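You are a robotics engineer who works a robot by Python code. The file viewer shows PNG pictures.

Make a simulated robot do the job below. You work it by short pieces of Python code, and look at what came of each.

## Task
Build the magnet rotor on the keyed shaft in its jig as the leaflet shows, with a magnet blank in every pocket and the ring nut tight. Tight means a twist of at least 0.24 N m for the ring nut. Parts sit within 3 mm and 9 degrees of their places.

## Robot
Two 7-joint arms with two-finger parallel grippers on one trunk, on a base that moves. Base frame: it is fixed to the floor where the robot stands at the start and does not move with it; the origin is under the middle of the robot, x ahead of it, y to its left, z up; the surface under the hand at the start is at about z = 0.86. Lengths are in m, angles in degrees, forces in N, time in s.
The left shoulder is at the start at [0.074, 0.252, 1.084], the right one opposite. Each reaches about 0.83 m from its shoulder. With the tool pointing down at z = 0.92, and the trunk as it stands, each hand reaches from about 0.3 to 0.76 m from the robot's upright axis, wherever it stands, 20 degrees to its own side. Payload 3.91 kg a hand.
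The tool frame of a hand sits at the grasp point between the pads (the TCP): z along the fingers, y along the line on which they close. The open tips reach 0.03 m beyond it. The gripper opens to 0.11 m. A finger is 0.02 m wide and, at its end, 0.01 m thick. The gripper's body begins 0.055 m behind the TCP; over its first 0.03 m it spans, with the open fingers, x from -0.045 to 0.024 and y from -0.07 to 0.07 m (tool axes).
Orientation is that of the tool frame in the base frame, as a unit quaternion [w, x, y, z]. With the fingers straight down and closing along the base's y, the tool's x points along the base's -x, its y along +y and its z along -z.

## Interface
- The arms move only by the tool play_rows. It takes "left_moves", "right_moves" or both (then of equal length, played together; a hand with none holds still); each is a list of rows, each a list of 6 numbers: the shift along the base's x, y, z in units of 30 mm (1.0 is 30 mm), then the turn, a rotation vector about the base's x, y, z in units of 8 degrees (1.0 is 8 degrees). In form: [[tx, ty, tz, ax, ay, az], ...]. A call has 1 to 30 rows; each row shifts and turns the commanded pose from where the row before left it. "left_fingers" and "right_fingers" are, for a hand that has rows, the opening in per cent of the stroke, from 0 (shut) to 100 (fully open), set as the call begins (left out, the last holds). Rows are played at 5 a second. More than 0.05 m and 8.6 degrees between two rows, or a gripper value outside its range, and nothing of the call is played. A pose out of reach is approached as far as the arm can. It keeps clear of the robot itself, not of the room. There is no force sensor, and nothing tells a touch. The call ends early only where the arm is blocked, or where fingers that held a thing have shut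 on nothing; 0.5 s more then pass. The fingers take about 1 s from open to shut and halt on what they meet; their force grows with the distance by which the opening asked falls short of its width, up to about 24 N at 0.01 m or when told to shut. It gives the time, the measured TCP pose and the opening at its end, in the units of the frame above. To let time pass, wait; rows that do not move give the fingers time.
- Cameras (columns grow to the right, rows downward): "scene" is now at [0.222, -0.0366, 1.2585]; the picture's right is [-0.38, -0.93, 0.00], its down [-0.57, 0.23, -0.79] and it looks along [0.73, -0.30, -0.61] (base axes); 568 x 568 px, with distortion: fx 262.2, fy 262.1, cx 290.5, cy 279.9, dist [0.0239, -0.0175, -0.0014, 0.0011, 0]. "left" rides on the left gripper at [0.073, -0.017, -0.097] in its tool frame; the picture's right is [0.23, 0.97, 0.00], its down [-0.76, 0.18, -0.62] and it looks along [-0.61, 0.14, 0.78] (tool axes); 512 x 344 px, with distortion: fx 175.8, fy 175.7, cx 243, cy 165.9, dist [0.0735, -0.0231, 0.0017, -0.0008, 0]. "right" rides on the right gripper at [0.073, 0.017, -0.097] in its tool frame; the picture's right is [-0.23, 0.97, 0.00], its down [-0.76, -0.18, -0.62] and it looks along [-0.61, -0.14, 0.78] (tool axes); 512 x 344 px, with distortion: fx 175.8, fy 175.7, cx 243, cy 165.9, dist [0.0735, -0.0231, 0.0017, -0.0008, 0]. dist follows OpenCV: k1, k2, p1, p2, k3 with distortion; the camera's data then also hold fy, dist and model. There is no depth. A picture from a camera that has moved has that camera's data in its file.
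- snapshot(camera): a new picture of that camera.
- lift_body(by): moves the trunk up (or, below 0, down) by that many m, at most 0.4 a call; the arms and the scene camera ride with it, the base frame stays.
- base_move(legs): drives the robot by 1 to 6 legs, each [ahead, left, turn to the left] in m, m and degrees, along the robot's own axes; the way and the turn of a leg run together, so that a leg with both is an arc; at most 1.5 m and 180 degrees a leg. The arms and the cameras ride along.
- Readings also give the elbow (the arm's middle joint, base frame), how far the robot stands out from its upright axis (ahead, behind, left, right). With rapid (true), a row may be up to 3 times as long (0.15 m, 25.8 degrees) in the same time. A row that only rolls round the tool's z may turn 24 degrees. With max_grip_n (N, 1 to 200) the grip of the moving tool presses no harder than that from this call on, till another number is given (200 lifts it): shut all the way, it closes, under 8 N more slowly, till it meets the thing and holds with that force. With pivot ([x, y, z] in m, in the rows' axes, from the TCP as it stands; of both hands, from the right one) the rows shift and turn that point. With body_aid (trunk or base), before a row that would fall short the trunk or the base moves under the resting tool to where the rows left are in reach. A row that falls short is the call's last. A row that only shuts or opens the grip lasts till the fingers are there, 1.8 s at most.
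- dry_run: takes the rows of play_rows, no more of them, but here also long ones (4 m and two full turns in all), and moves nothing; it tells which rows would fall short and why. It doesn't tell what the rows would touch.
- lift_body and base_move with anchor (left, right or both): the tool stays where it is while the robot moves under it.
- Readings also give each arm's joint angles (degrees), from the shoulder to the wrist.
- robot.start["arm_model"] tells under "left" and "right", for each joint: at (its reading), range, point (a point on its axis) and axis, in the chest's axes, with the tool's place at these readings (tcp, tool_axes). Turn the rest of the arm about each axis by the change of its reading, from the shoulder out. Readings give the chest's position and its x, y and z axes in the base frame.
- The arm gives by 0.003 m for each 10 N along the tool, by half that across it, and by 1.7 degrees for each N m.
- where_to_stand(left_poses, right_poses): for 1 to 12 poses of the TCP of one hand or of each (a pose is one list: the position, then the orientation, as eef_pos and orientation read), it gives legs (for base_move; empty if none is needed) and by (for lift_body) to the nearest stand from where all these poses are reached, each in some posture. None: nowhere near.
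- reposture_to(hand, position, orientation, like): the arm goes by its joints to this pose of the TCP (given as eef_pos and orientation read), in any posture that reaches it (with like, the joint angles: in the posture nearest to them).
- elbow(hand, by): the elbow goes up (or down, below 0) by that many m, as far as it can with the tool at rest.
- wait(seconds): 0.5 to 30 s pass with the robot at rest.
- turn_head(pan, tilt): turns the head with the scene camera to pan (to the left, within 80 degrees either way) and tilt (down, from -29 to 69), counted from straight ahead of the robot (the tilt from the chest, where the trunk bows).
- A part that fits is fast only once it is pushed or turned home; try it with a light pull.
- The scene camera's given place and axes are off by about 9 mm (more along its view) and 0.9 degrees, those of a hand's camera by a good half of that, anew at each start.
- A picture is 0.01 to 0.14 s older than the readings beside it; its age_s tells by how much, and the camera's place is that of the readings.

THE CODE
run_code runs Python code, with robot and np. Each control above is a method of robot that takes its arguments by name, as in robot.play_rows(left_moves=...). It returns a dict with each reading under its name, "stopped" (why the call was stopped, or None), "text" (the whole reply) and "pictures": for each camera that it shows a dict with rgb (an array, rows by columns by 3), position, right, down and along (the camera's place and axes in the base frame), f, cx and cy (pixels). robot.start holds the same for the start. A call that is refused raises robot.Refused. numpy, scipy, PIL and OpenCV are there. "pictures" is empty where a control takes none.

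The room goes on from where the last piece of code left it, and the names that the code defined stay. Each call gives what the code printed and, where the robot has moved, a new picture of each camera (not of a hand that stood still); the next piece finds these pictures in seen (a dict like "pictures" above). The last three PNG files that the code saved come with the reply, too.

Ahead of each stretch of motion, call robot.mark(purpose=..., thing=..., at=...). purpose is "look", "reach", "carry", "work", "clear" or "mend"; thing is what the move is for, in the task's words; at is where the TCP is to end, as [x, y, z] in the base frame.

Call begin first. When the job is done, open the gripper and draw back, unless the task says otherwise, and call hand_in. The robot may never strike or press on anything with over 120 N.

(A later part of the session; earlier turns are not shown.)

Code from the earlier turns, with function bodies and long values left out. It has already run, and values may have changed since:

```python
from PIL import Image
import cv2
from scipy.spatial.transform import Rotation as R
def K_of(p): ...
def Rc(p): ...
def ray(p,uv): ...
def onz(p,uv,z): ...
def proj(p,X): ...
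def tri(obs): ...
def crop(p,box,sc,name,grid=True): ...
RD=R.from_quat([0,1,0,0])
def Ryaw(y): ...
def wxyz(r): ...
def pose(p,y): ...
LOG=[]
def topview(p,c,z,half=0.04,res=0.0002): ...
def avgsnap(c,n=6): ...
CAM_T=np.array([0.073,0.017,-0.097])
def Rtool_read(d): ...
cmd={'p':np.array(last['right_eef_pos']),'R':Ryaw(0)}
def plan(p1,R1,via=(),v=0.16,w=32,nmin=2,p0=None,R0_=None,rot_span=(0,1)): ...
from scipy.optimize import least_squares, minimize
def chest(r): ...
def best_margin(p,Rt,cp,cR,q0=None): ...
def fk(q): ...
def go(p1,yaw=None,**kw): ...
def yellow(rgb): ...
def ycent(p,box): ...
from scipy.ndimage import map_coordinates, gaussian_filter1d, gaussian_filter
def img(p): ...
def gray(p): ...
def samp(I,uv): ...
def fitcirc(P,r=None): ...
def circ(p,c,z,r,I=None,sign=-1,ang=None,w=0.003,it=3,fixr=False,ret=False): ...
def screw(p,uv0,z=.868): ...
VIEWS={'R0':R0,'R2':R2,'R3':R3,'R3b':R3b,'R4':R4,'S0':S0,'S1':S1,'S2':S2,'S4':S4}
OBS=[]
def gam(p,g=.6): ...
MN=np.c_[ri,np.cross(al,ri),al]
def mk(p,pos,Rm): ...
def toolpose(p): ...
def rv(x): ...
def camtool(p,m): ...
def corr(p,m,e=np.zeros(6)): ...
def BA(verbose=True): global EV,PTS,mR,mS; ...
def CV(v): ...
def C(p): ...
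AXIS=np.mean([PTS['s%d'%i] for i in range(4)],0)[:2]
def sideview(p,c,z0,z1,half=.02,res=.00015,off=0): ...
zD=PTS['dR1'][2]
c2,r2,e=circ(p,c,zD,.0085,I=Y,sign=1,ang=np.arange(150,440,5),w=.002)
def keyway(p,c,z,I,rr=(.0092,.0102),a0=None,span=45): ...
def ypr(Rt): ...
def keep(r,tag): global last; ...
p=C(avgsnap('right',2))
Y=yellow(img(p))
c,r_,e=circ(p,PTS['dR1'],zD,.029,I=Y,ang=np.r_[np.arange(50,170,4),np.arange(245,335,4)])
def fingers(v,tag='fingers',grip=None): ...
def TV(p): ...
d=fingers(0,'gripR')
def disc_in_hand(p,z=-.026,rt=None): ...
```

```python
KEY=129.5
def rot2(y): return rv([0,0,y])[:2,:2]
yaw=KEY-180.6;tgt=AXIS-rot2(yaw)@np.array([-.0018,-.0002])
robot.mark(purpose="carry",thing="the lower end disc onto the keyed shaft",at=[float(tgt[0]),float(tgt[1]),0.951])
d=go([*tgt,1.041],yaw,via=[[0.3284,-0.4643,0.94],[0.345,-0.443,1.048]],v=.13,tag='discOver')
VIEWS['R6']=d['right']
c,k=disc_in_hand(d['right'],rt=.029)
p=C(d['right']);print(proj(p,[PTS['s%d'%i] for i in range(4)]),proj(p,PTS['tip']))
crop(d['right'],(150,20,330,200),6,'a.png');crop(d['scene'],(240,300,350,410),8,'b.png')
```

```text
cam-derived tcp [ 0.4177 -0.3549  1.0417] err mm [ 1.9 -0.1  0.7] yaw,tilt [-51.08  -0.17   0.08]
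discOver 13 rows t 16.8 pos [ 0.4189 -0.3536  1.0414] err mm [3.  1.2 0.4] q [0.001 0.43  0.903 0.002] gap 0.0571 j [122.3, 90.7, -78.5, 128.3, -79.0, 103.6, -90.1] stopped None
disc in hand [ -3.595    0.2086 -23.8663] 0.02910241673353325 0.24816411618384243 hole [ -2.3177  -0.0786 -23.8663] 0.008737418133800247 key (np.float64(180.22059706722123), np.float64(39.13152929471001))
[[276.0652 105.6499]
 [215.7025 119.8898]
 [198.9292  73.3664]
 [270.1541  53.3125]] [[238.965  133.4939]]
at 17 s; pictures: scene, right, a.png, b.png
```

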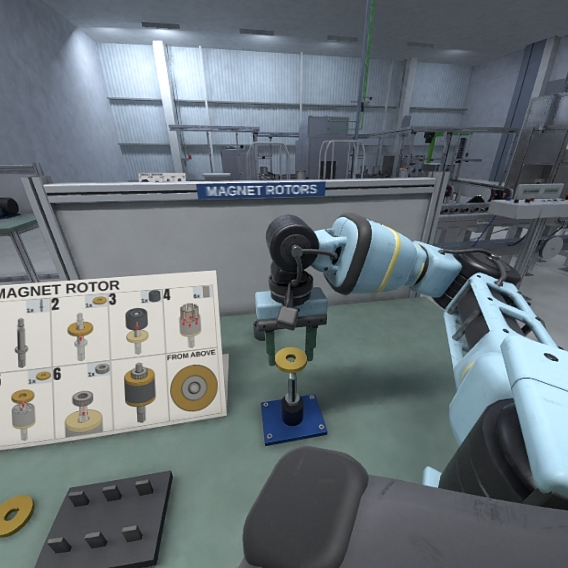

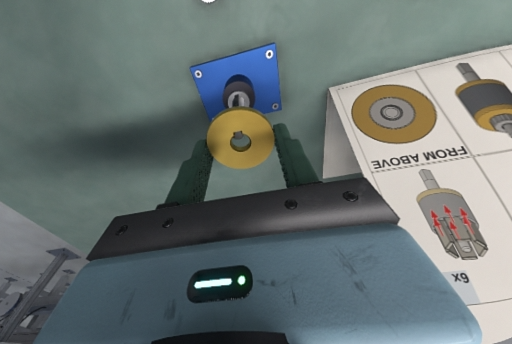

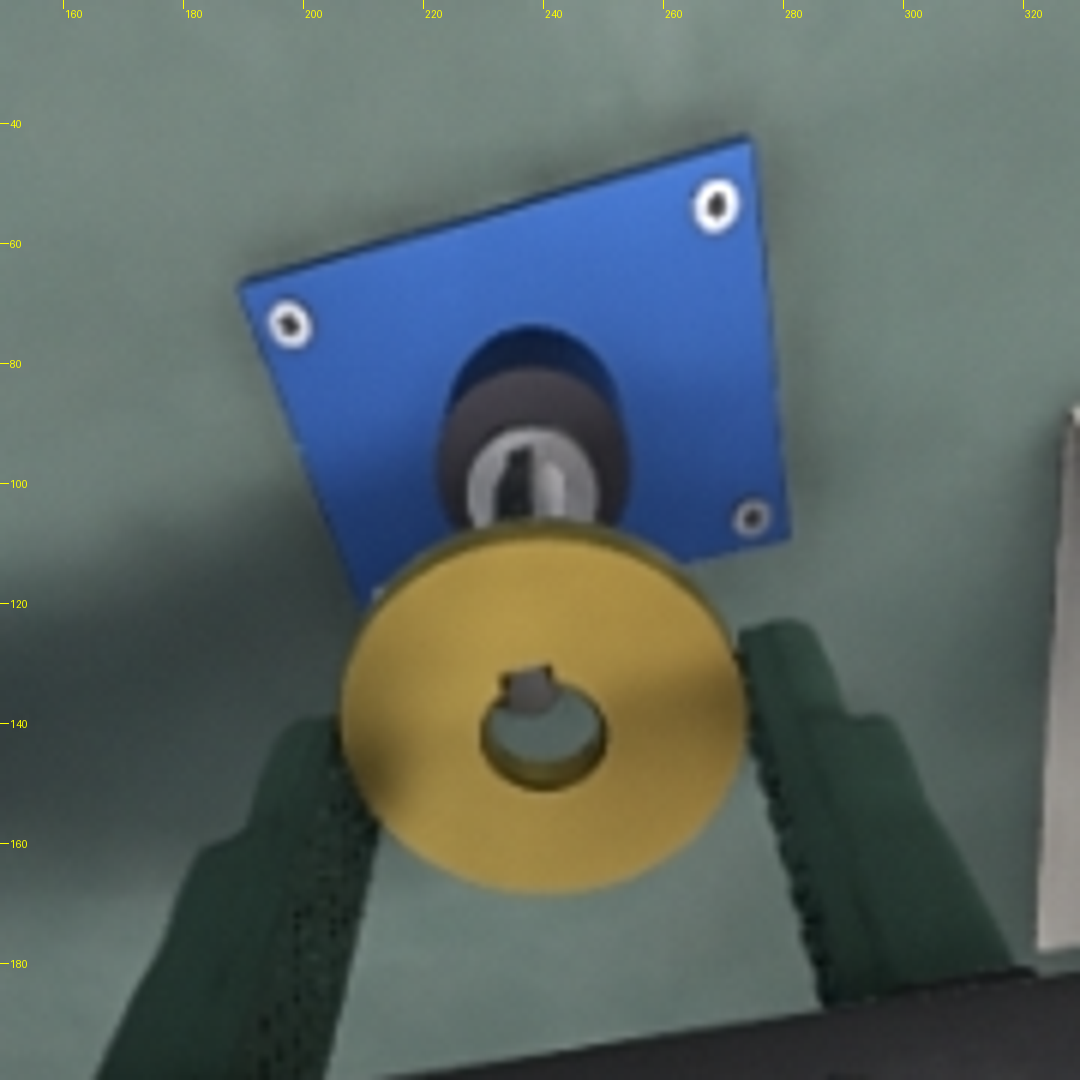

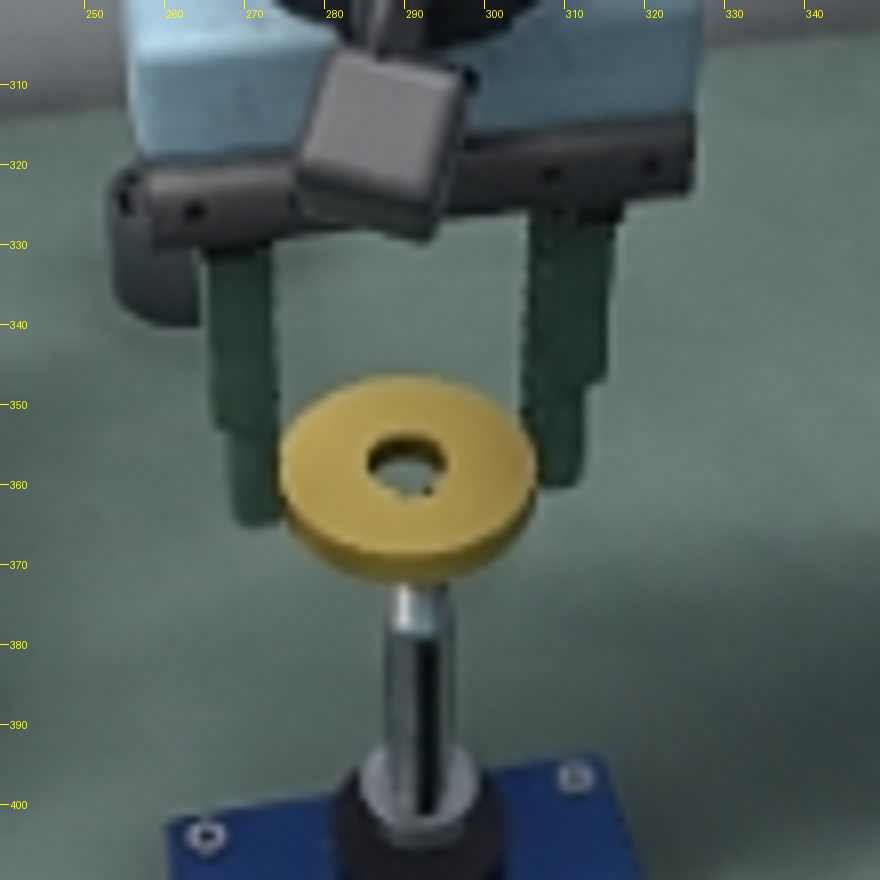

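```python
def locate(p,idx=(0,1,2,3),extra=(),verbose=True,sr=.12):
    q=C(p);U=[];X=[];W=[]
    for i in idx:
        u0=proj(q,PTS['s%d'%i])[0]
        if not(8<u0[0]<504 and 8<u0[1]<336):continue
        # coarse: ring-minus-centre response
        I=gray(p);a=np.radians(np.arange(0,360,30));ring=proj(q,PTS['s%d'%i]+np.c_[np.cos(a),np.sin(a),0*a]*.0032)-u0
        G=np.array([(x,y) for x in np.arange(-4,4.1,.5) for y in np.arange(-4,4.1,.5)])+u0
        sc=np.sort(samp(I,G[:,None]+ring[None]),axis=1)[:,1]-samp(I,G)
        if sc.max()<12:
            if verbose:print('screw',i,'not seen',sc.max())
            continue
        U.append(screw(q,G[sc.argmax()],PTS['s%d'%i][2]));X.append(PTS['s%d'%i]);W.append(.12)
    for x_,u_,w_ in extra:X.append(x_);U.append(u_);W.append(w_)
    U=np.array(U);X=np.array(X);W=np.array(W)[:,None]
    f=lambda e:np.r_[((proj(corr(p,mR,e),X)-U)/W).ravel(),e/[1.5,1.5,1,sr,sr,sr*1.5]]
    o=least_squares(f,np.zeros(6),jac=lambda x:np.array([(f(x+e*.01)-f(x))/.01 for e in np.eye(6)]).T)
    t,Rt=toolpose(p);t=t+o.x[:3]*1e-3;Rt=rv(o.x[3:])@Rt
    if verbose:print('located',t,np.round(ypr(Rt),2),'e',np.round(o.x,2),'n',len(U),'res',np.round(np.abs(o.fun[:-6]).max()*.12,2))
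    return t,Rt,corr(p,mR,o.x),U
for tg,idx in [('stand',(0,1,2,3)),('overjig0',(0,1,2,3)),('lifted',(0,1,2,3)),('overR',(1,)),('atR',(1,)),('gripR',(1,)),('discOver',(0,2,3))]:
    d_=[x for x in LOG if x['tag']==tg][-1];t,Rt,q,U=locate(d_['right'],idx)
    print('   ',tg,'reading-located',np.round((d_['pos']-t)*1e3,1),'cam-located',np.round((toolpose(d_['right'])[0]-t)*1e3,1),'cmd-located',np.round((d_.get('cmd',t)-t)*1e3,1),'read ypr',np.round(ypr(Rtool_read(d_).as_matrix()),2))
p=avgsnap('right',2);t,Rt,q,U=locate(p,(0,2,3))
hold=RD.as_matrix().T@np.array([-.00175,-.0002,-.0256])
print('disc centre - axis',((t+Rt@hold)[:2]-AXIS)*1e3)
ps=C(robot.snapshot(camera='scene')['pictures']['scene']);print(circ(ps,AXIS,(t+Rt@hold)[2],.029,I=yellow(img(ps)),ang=np.arange(200,400,5)))
```

```text
located [ 0.4751 -0.111   1.1298] [ 0.    0.13 -0.1 ] e [-0.45  0.63  0.48  0.    0.04 -0.03] n 4 res 0.09
    stand reading-located [-0.3  0.3 -0.7] cam-located [ 0.4 -0.6 -0.5] cmd-located [0. 0. 0.] read ypr [ 0.  0. -0.]
located [ 0.4107 -0.3473  1.0664] [-51.07  -0.11   0.16] e [ 0.02 -0.88 -0.58 -0.04 -0.01 -0.03] n 4 res 0.11
    overjig0 reading-located [-0.1  0.1 -0.9] cam-located [-0.   0.9  0.6] cmd-located [-1.7 -0.7 -1.4] read ypr [-51.03  -0.04   0.36]
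located [ 0.4104 -0.3469  1.0658] [-50.99  -0.05   0.08] e [ 0.66  0.19 -0.48 -0.03 -0.02  0.1 ] n 4 res 0.14
    lifted reading-located [-1.6 -1.8 -0.5] cam-located [-0.7 -0.2  0.5] cmd-located [0. 0. 0.] read ypr [-50.93   0.05   0.15]
located [ 0.3729 -0.494   0.9454] [-65.01  -0.18   0.15] e [-0.08  0.26 -0.01  0.    0.    0.  ] n 1 res 0.0
    overR reading-located [-1.6  1.6 -0.7] cam-located [ 0.1 -0.3  0. ] cmd-located [-0.9  0.  -0.4] read ypr [-65.    -0.29  -0.18]
located [ 0.3296 -0.4639  0.89  ] [-71.45  -0.06   0.03] e [-0.05  0.86 -0.1   0.    0.    0.02] n 1 res 0.0
    atR reading-located [-1.2  0.6  1. ] cam-located [ 0.  -0.9  0.1] cmd-located [-1.2 -0.4 -1. ] read ypr [-71.36   0.    -0.  ]
located [ 0.33   -0.4635  0.89  ] [-71.42  -0.04  -0.07] e [-0.08  0.91 -0.11  0.    0.    0.02] n 1 res 0.0
    gripR reading-located [-1.2  0.5  1. ] cam-located [ 0.1 -0.9  0.1] cmd-located [0. 0. 0.] read ypr [-71.2   -0.09  -0.07]
located [ 0.4189 -0.3539  1.0416] [-51.03  -0.22   0.09] e [ 1.13  1.06 -0.09  0.01 -0.04  0.05] n 3 res 0.06
    discOver reading-located [ 0.   0.3 -0.2] cam-located [-1.1 -1.1  0.1] cmd-located [-3.  -1.  -0.6] read ypr [-50.93  -0.2    0.16]
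located [ 0.4189 -0.3539  1.0416] [-51.03  -0.22   0.09] e [ 1.13  1.06 -0.08  0.01 -0.04  0.05] n 3 res 0.06
disc centre - axis [3.1174 0.9524]
(array([ 0.4171, -0.353 ,  1.016 ]), np.float64(0.028688515150541195), np.float64(0.18521026179345312))
at 17 s; pictures: none, as the robot has not moved
```

```python
for i,u in zip((0,2,3),U):OBS.append(('R6','s%d'%i,u,.15))
cmd['p']=t-np.array([.0002,.0001,0])
d=go([*tgt,1.021],via=[[*tgt,1.037]],v=.03,tag='discTip')
p=avgsnap('right',2);t,Rt,q,U=locate(p,(0,2,3));VIEWS['R7']=p
for i,u in zip((0,2,3),U):OBS.append(('R7','s%d'%i,u,.15))
print('disc centre - axis',((t+Rt@hold)[:2]-AXIS)*1e3)
ps=C(d['scene']);print(circ(ps,AXIS,(t+Rt@hold)[2],.029,I=yellow(img(ps)),ang=np.arange(200,400,5)))
ct=circ(q,AXIS,PTS['tip'][2],.0045,w=.0015);print('tip',ct)
crop(p,(180,70,300,190),8,'a.png');im=topview(q,AXIS,PTS['tip'][2],.015,.00005).copy();cv2.circle(im,(300,300),92,(255,0,0),1);Image.fromarray(im).save('b.png')
```

```text
cam-derived tcp [ 0.4158 -0.3548  1.0214] err mm [-0.1  0.   0.4] yaw,tilt [-51.04  -0.16   0.14]
discTip 5 rows t 18.2 pos [ 0.4157 -0.3549  1.0204] err mm [-0.2 -0.1 -0.6] q [0.001 0.43  0.903 0.002] gap 0.0571 j [119.8, 92.3, -80.1, 129.7, -81.3, 100.3, -90.8] stopped None
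located [ 0.4156 -0.3551  1.0208] [-51.03  -0.18   0.12] e [-0.16 -0.32 -0.66 -0.01 -0.02  0.02] n 3 res 0.06
disc centre - axis [-0.1625 -0.2871]
(array([ 0.4137, -0.3541,  0.9952]), np.float64(0.028647528502583362), np.float64(0.10671775530495149))
tip (array([ 0.415 , -0.3538,  1.0018]), np.float64(0.004491069699844509), np.float64(0.10408944312458729))
at 18 s; pictures: scene, right, a.png, b.png
```

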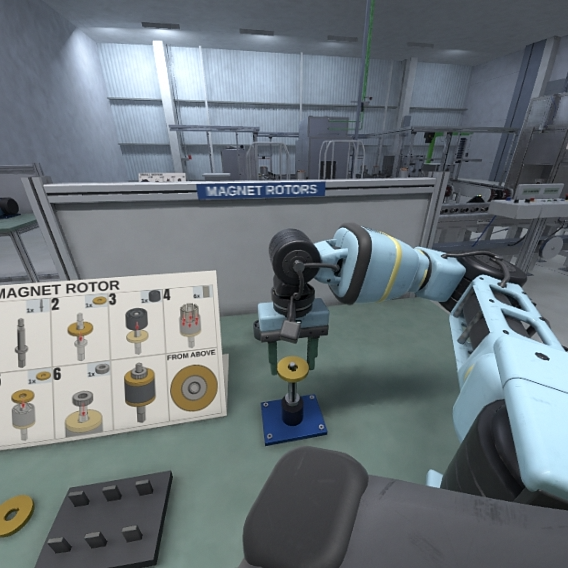

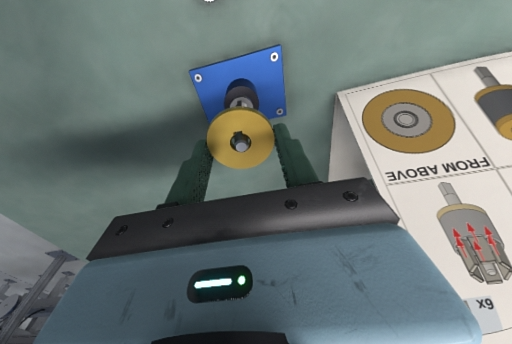

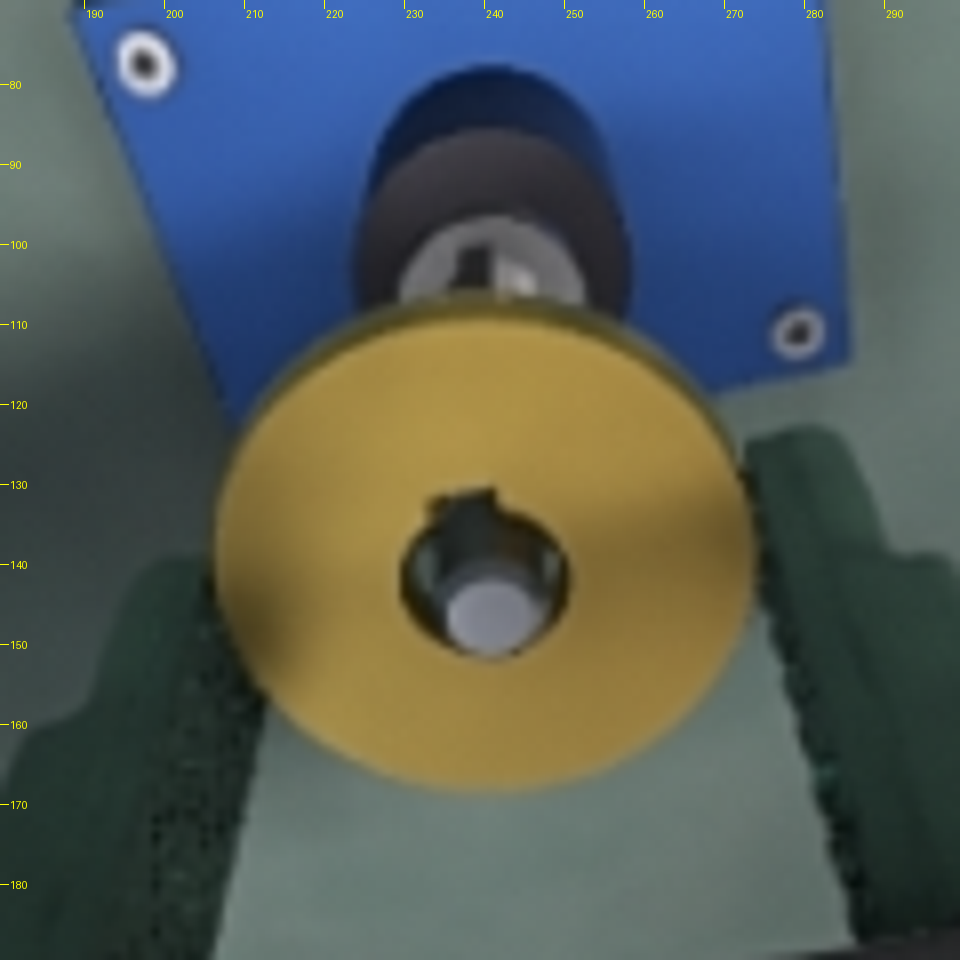

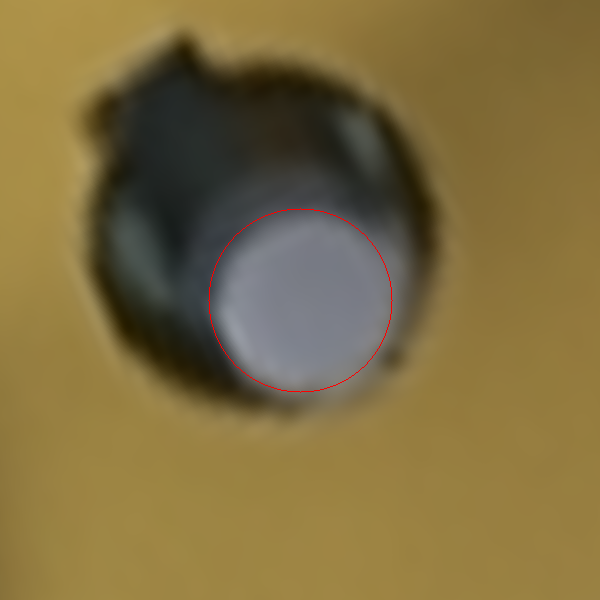

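```python
OBS.append(('R7','tip',proj(q,ct[0])[0],.15))
cmd['p']=t.copy()
d=go([t[0]+.0004,t[1]+.0002,0.996],v=.03,tag='discKey')
p=avgsnap('right',2);t,Rt,q,U=locate(p,(0,2,3));VIEWS['R8']=p
for i,u in zip((0,2,3),U):OBS.append(('R8','s%d'%i,u,.15))
print('disc centre - axis',((t+Rt@hold)[:2]-AXIS)*1e3);disc_in_hand(p,z=-.0256)
ct=circ(q,AXIS,PTS['tip'][2],.0045,I=img(p)[...,2],w=.001);print('tip',ct)
crop(p,(180,70,300,190),8,'a.png');crop(d['scene'],(240,320,350,430),8,'b.png')
```

```text
cam-derived tcp [ 0.4153 -0.3557  0.9957] err mm [-0.7 -0.8 -0.3] yaw,tilt [-51.08  -0.2    0.22]
discKey 6 rows t 19.8 pos [ 0.414  -0.355   0.9963] err mm [-2.  -0.1  0.3] q [0.001 0.43  0.903 0.002] gap 0.0571 j [116.7, 93.3, -82.2, 130.6, -84.6, 96.2, -91.4] stopped None
located [ 0.415  -0.3557  0.9955] [-51.03  -0.22   0.21] e [-0.31 -0.02 -0.13 -0.01 -0.02  0.05] n 3 res 0.07
disc centre - axis [-0.7706 -0.8237]
disc in hand [ -2.1102  -0.3398 -25.6   ] 0.029009886989737277 0.1641527962209892 hole [ -1.5422  -0.3374 -25.6   ] 0.00882558555789393 key (np.float64(180.78657224019787), np.float64(39.96550766100241))
tip (array([ 0.4137, -0.355 ,  1.0018]), np.float64(0.004428290727524459), np.float64(0.09602155823226939))
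at 20 s; pictures: scene, right, a.png, b.png
```

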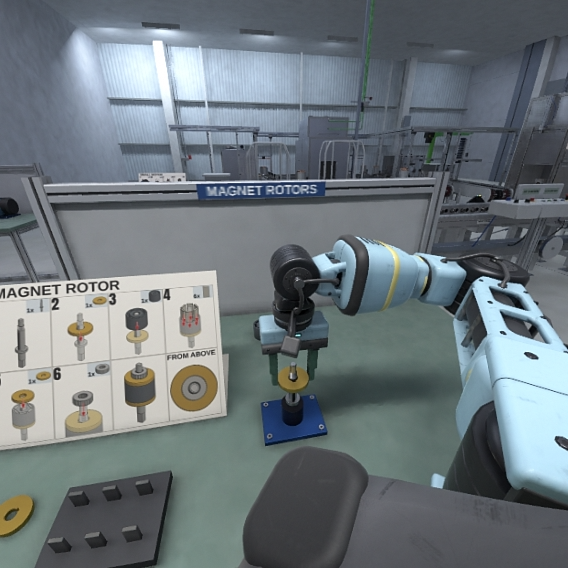

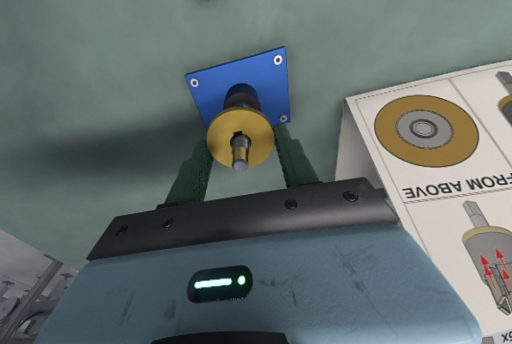

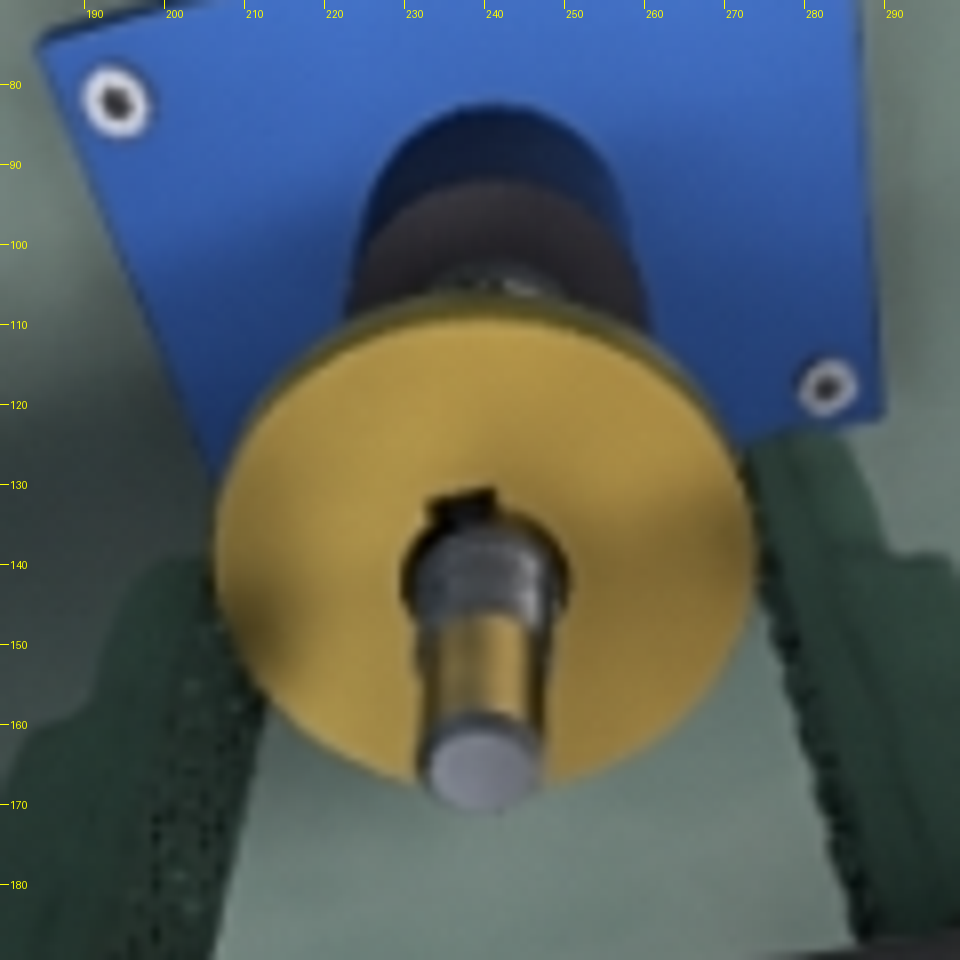

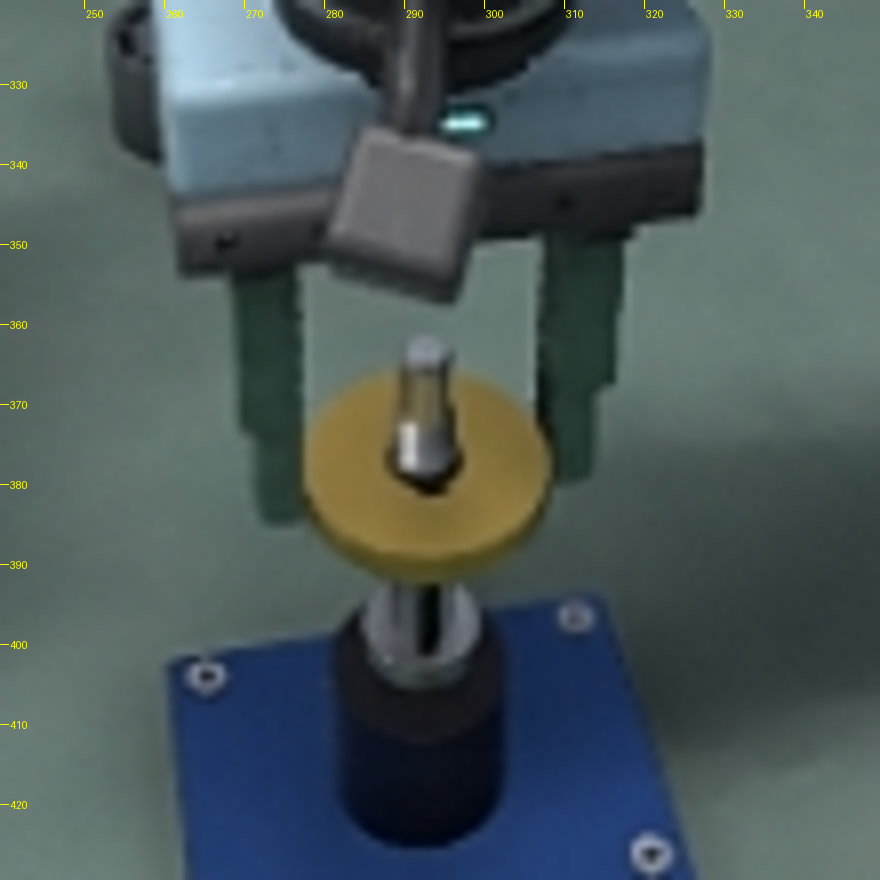

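```python
pv=TV(LOG[-3]['right'])
for th in(.006,.007,.008): print(th,proj(pv,[-.00175-.029*.97,.029*.24,-.0256-th]))
cmd['p']=t.copy()
d=go([t[0]+.0009,t[1]+.0009,0.950],via=[[t[0]+.0008,t[1]+.0008,0.988]],v=.04,tag='discDown')
p=avgsnap('right',2);t,Rt,q,U=locate(p,(2,3))
print('disc centre - axis',((t+Rt@hold)[:2]-AXIS)*1e3);disc_in_hand(p,z=-.0256)
crop(p,(160,60,320,220),6,'a.png');crop(d['scene'],(240,330,350,440),8,'b.png')
```

```text
0.006 [[240.8886 105.9506]]
0.007 [[240.8981 105.4884]]
0.008 [[240.9075 105.0312]]
  cam-derived tcp [ 0.415  -0.3543  0.9517] err mm [-0.8  0.6  1.7] yaw,tilt [-51.04  -0.26   0.11]
discDown 8 rows t 21.6 pos [ 0.415  -0.3536  0.9522] err mm [-0.9  1.2  2.2] q [0.003 0.43  0.903 0.002] gap 0.0571 j [111.4, 93.7, -85.9, 131.3, -90.3, 89.1, -91.3] stopped None
located [ 0.4153 -0.3545  0.9514] [-50.98  -0.26   0.11] e [ 0.31 -0.19 -0.28 -0.01 -0.    0.06] n 2 res 0.01
disc centre - axis [-0.3845  0.3908]
disc in hand [ -2.146   -0.1556 -25.6   ] 0.029014161393657478 0.21690403557095977 hole [ -1.8769  -0.0023 -25.6   ] 0.009128766935413321 key (np.float64(182.73573204369916), np.float64(41.12837447403241))
at 22 s; pictures: scene, right, a.png, b.png
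```

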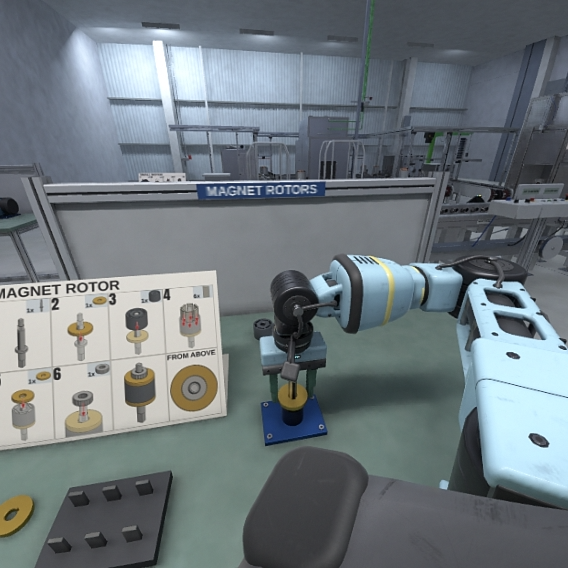

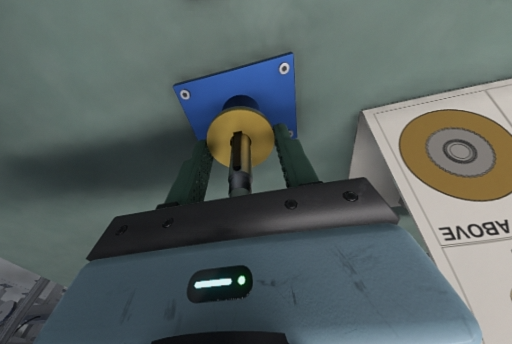

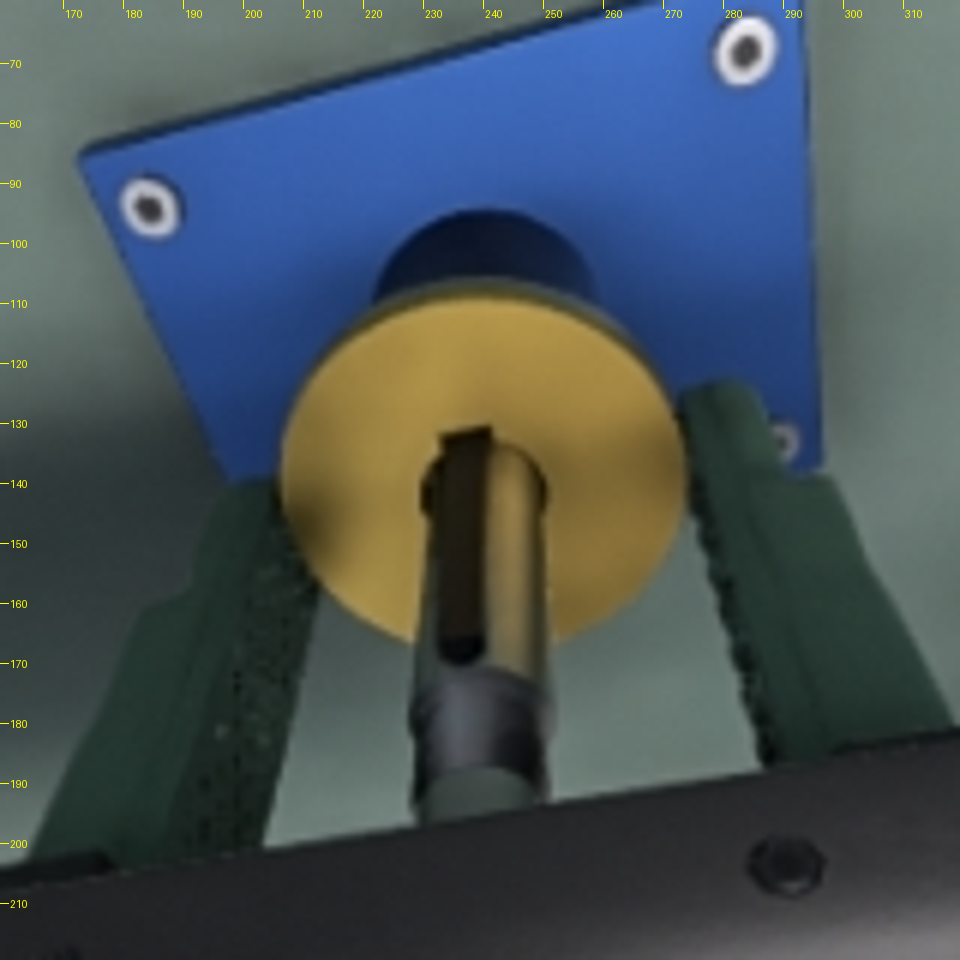

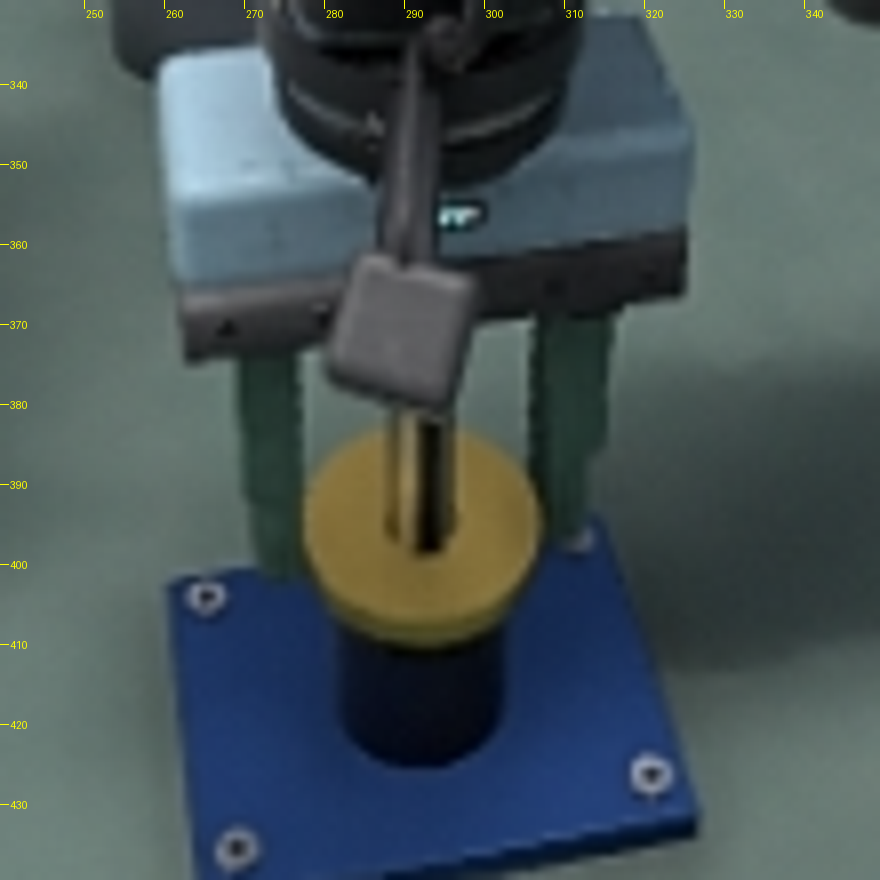

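```python
VIEWS['R9']=p
for i,u in zip((2,3),U):OBS.append(('R9','s%d'%i,u,.15))
robot.mark(purpose="clear",thing="the lower end disc",at=[0.416,-0.355,1.05])
d=fingers(78,'relR')
p=avgsnap('right',2);t,Rt,q,U=locate(p,(0,2,3))
Y=yellow(img(p))
for z in(.9258,.924,.9225):print(circ(q,AXIS,z,.029,I=img(p)[...,0],ang=np.r_[np.arange(-25,265,5)]))
crop(p,(160,60,320,220),6,'a.png')
ims=[topview(C(VIEWS[v]),PTS['core'],PTS['core'][2]+.001,.04,.0002) for v in('S1','S2','S4','R2','R4','R5')]
Image.fromarray(np.clip(np.vstack([np.hstack(ims[:3]),np.hstack(ims[3:])])*1.8,0,255).astype(np.uint8)).save('b.png')
```

```text
cam-derived tcp [ 0.4141 -0.3553  0.9511] err mm [-1.7 -0.5  1.1] yaw,tilt [-50.99  -0.23   0.09]
relR t 22.4 [ 0.4146 -0.3536  0.9505] [0.002 0.43  0.903 0.003] gap 0.0864 None
located [ 0.4132 -0.3538  0.9551] [-51.55  -1.42  -0.32] e [-0.93  1.47  3.96 -0.41 -1.18 -0.56] n 3 res 2.22
(array([ 0.4144, -0.3555,  0.9258]), np.float64(0.02991341128910324), np.float64(0.07557993052562106))
(array([ 0.4149, -0.3565,  0.924 ]), np.float64(0.03031764202755475), np.float64(0.07656067677834152))
(array([ 0.4153, -0.3574,  0.9225]), np.float64(0.03065435437767614), np.float64(0.07781656806916601))
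at 23 s; pictures: scene, right, a.png, b.png
```

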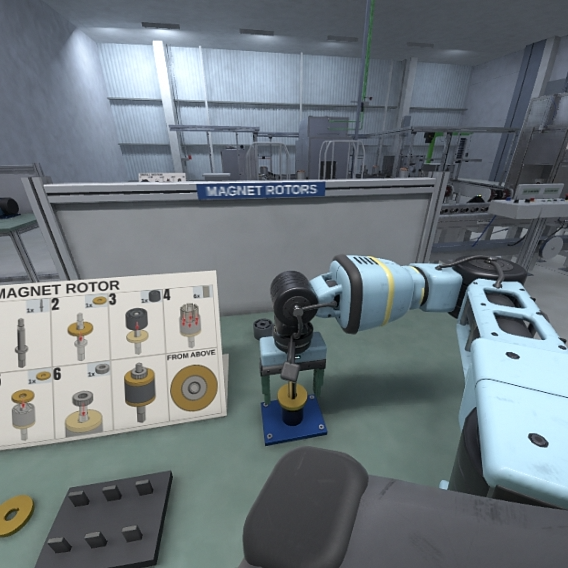

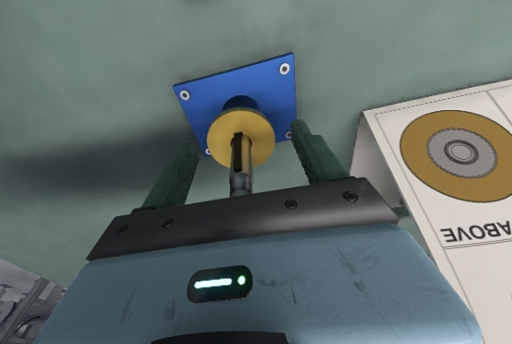

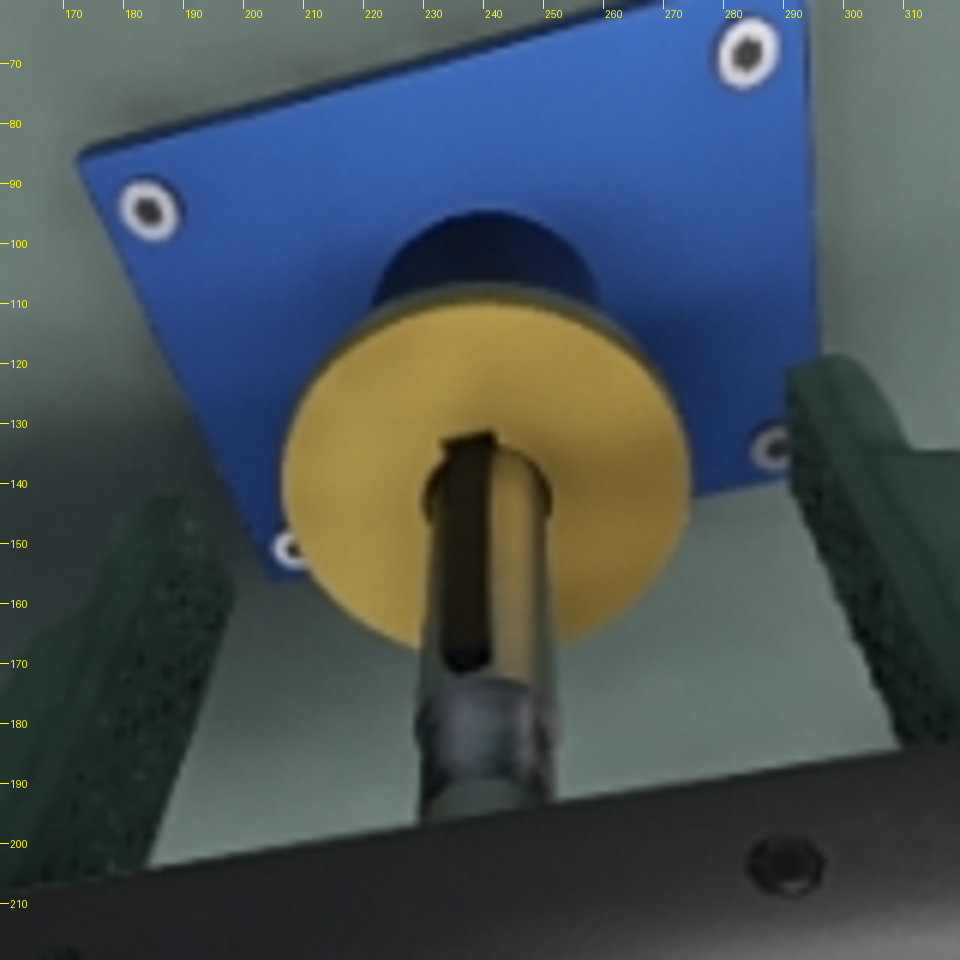

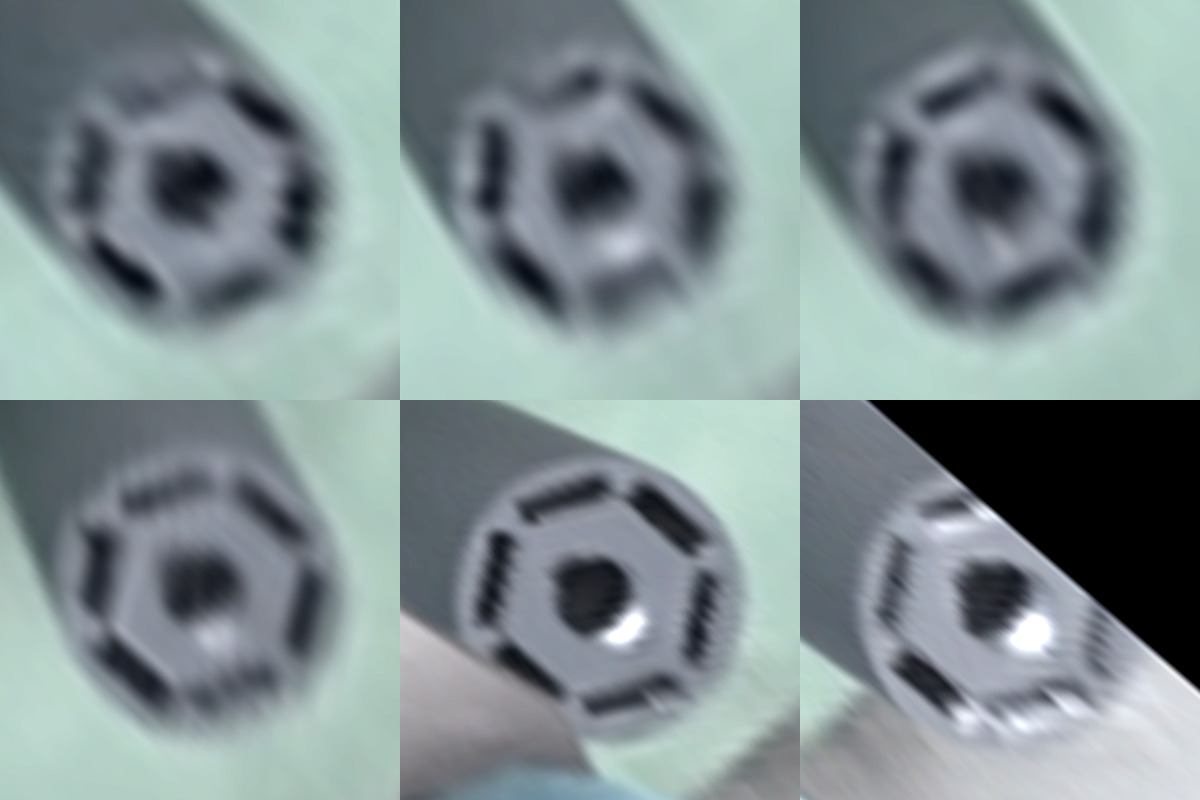

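```python
t,Rt,q,U=locate(p,(2,3))
print(circ(q,AXIS,.9255,.029,I=img(p)[...,0],ang=np.r_[np.arange(-25,265,5)]))
cmd['p']=t.copy()
robot.mark(purpose="reach",thing="the rotor core",at=[0.624,-0.559,0.908])
d=go([0.624,-0.559,0.95],-40,via=[[t[0],t[1],1.045],[0.52,-0.47,1.045]],v=.17,rot_span=(.4,1),tag='overCore')
p=avgsnap('right',3);VIEWS['R10']=p;q=C(p)
crop(gam(p),(170,60,310,200),7,'a.png')
Image.fromarray(np.clip(topview(q,PTS['core'],.897,.035,.0001)*1.6,0,255).astype(np.uint8)).save('b.png')
```

```text
located [ 0.4152 -0.3544  0.9505] [-50.98  -0.25   0.1 ] e [ 1.09  0.9  -0.61  0.01 -0.02  0.01] n 2 res 0.02
(array([ 0.4147, -0.3535,  0.9255]), np.float64(0.028880336950106854), np.float64(0.07995826129638013))
  cam-derived tcp [ 0.6224 -0.5593  0.9495] err mm [-1.6 -0.3 -0.5] yaw,tilt [-40.18  -0.05   0.19]
overCore 15 rows t 25.9 pos [ 0.624  -0.5597  0.9484] err mm [ 0.  -0.7 -1.6] q [-0.001  0.343  0.939  0.001] gap 0.0864 j [113.1, 61.1, -85.6, 48.1, -92.2, 90.5, -152.8] stopped None
at 26 s; pictures: scene, right, a.png, b.png
```

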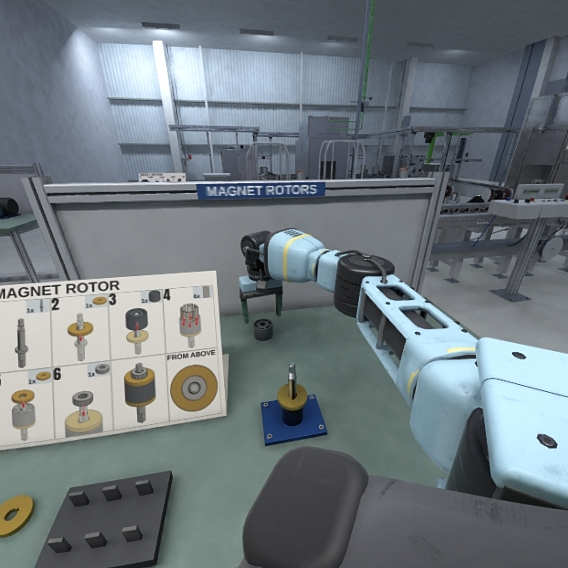

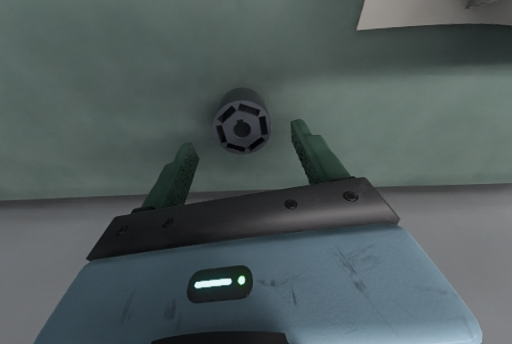

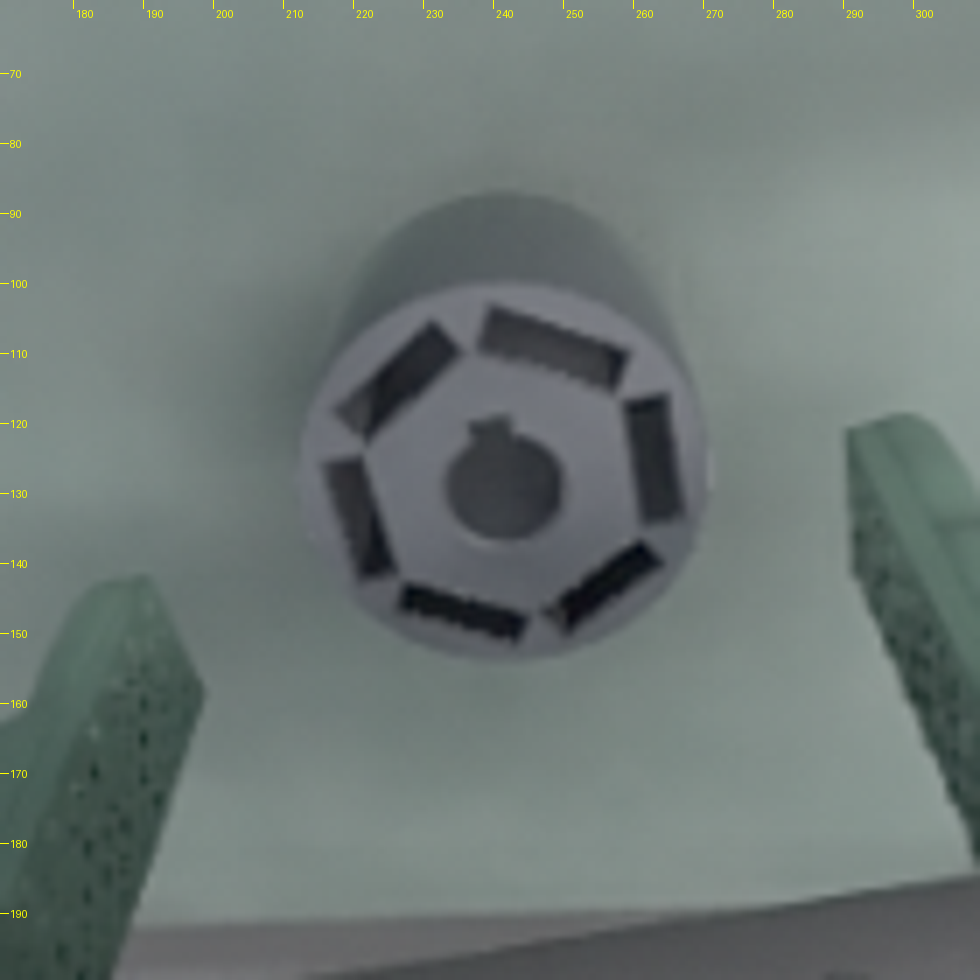

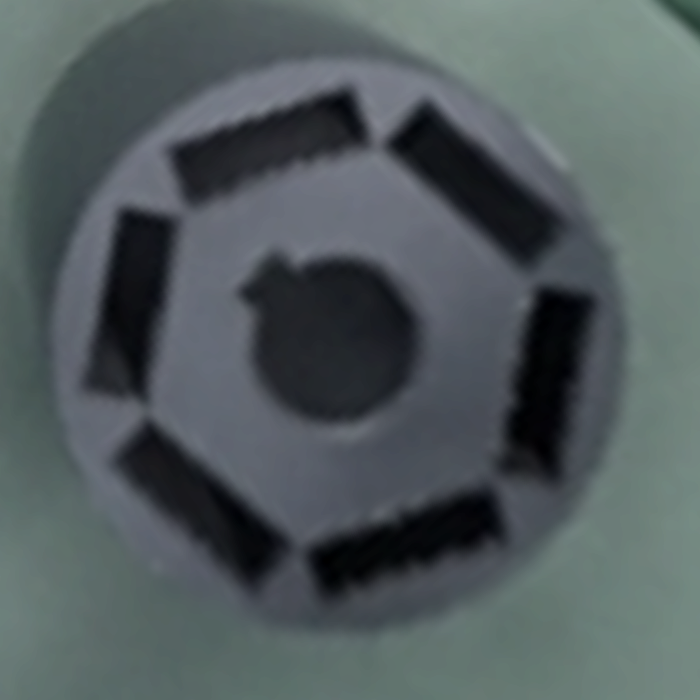

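```python
def edges(p,I,X,N,w=.0016,sign=1,n=33):
    # X points (k,3), N unit normals (k,3); brightness rises along N for sign=1
    t=np.linspace(-w,w,n);Q=X[:,None]+N[:,None]*t[None,:,None]
    uv=proj(p,Q.reshape(-1,3)).reshape(len(X),n,2)
    v=samp(I,uv);g=gaussian_filter1d(v,1.5,axis=1,order=1,mode='nearest');g=np.abs(g) if np.all(sign==0) else g*np.reshape(sign,(-1,1))
    j=g.argmax(1);mx=g.max(1)
    ww=np.clip(g-.5*mx[:,None],0,None)*(np.abs(np.arange(n)[None]-j[:,None])<n//3)
    tj=(ww*t).sum(1)/np.maximum(ww.sum(1),1e-9)
    return proj(p,X+N*tj[:,None]),tj,mx/(t[1]-t[0])*1e-3*((j>0)&(j<n-1))
def rays(p,uv):
    n=cv2.undistortPoints(np.array(uv,float).reshape(-1,1,2),K_of(p),np.array(p['dist'],float))[:,0]
    return np.c_[n,np.ones(len(n))]@Rc(p).T
SH=np.array([.0183,.0245,.0098])
def core_model(sh,pk=range(6),outer=()):
    X=[];N=[];K=[]
    for k in pk:
        a=np.radians(30+60*k);er=np.array([np.cos(a),np.sin(a),0]);et=np.array([-er[1],er[0],0])
        for s_ in np.linspace(-.8,.8,9):
            X+= [er*sh[0]+et*s_*sh[2],er*sh[1]+et*s_*sh[2]];N+=[-er,er];K+=[(k,0),(k,1)]
        for s_ in(.3,.5,.7):
            for sg in(-1,1):X.append(er*(sh[0]+s_*(sh[1]-sh[0]))+et*sg*sh[2]);N.append(et*sg);K.append((k,2))
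    for a in np.radians(outer):
        er=np.array([np.cos(a),np.sin(a),0]);X.append(er*.029);N.append(er);K.append((-1,3))
    return np.array(X),np.array(N),np.array(K)
def fit_core(p,c,th,pk=range(6),outer=(),free_shape=False,sz=3,st=.001,vis=None,name=None,ws=(.0028,.0016,.0013),tilt=(0,0),verbose=True):
    I=np.sqrt(gray(p))*16;Ic=img(p)[...,2]-img(p)[...,1]
    x=np.r_[np.array(c)*1e3,th,tilt,SH*1e3];x0=x.copy()
    RM=lambda x:rv([x[4],x[5],0])@rv([0,0,x[3]])
    for w in ws:
        X,N,K=core_model(x[6:]*1e-3,pk,outer);Rm=RM(x);Xw=X@Rm.T+x[:3]*1e-3;Nw=N@Rm.T
        uv,tj,mx=edges(p,I,Xw,Nw,w)
        o_=K[:,1]==3
        if o_.any():uv[o_],tj[o_],mx[o_]=edges(p,I,Xw[o_],Nw[o_],w,sign=0)
        ok=mx>4
        if vis is not None:ok&=vis(Xw)
        D=rays(p,uv[ok]);Nk=N[ok];Kk=K[ok,1]
        def f(x):
            Rm=RM(x);o=Rm.T@(p['position']-x[:3]*1e-3);Dl=D@Rm;P=(o+Dl*(-o[2]/Dl[:,2])[:,None])*1e3
            e=(P*Nk).sum(1)-np.array([-x[6],x[7],x[8],29.])[Kk]
            e=e/.15;e=np.sign(e)*np.sqrt(4*np.log1p(e**2/4))
            return np.r_[e,(x[2]-x0[2])/sz,(x[4:6]-x0[4:6])/st,(x[6:]-x0[6:])/(3 if free_shape else .001)]
        o=least_squares(f,x,jac=lambda x:(lambda f0:np.array([(f(x+e*.002)-f0)/.002 for e in np.eye(9)]).T)(f(x)),x_scale='jac');x=o.x
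    if verbose:print('core',np.round(x,2),'n',ok.sum(),'/',len(ok),'med res mm',np.round(np.median(np.abs(o.fun[:-6]))*.15,3))
    if name:
        cc=proj(p,x[:3]*1e-3)[0].astype(int);box=(cc[0]-55,cc[1]-50,cc[0]+55,cc[1]+50);sc=9
        im=np.array(Image.fromarray(gam(p)).crop(box).resize((110*sc,100*sc),Image.BICUBIC))
        X,N,K=core_model(x[6:]*1e-3,range(6),range(0,360,10))
        for u in proj(p,X@RM(x).T+x[:3]*1e-3):cv2.circle(im,tuple(((u-box[:2]+.5)*sc).astype(int).tolist()),2,(255,0,0),-1)
        for u in uv[ok]:cv2.circle(im,tuple(((u-box[:2]+.5)*sc).astype(int).tolist()),1,(0,255,0),-1)
        Image.fromarray(im).save(name)
    return x
x=fit_core(q,[.6229,-.5590,.897],140,outer=np.r_[np.arange(-50,55,5),np.arange(130,235,5)],free_shape=True,name='a.png')
pn=C(robot.snapshot(camera='right')['pictures']['right']);fit_core(pn,x[:3]*1e-3,x[3])
for zb in(.856,.858,.86):print(zb,proj(q,[x[0]*1e-3+.029*np.cos(2.22),x[1]*1e-3+.029*np.sin(2.22),zb]))
OBS.append(('R10','core',proj(q,x[:3]*1e-3)[0],.15))
```

```text
core [ 623.4  -559.56  895.46  139.01    0.     -0.     18.46   24.2     9.48] n 186 / 186 med res mm 0.131
core [ 623.77 -560.07  893.84  139.16    0.      0.     18.3    24.5     9.8 ] n 144 / 144 med res mm 0.196
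0.856 [[241.4731  87.3008]]
0.858 [[241.4689  87.8342]]
0.86 [[241.4647  88.3765]]
at 26 s; pictures: a.png
```

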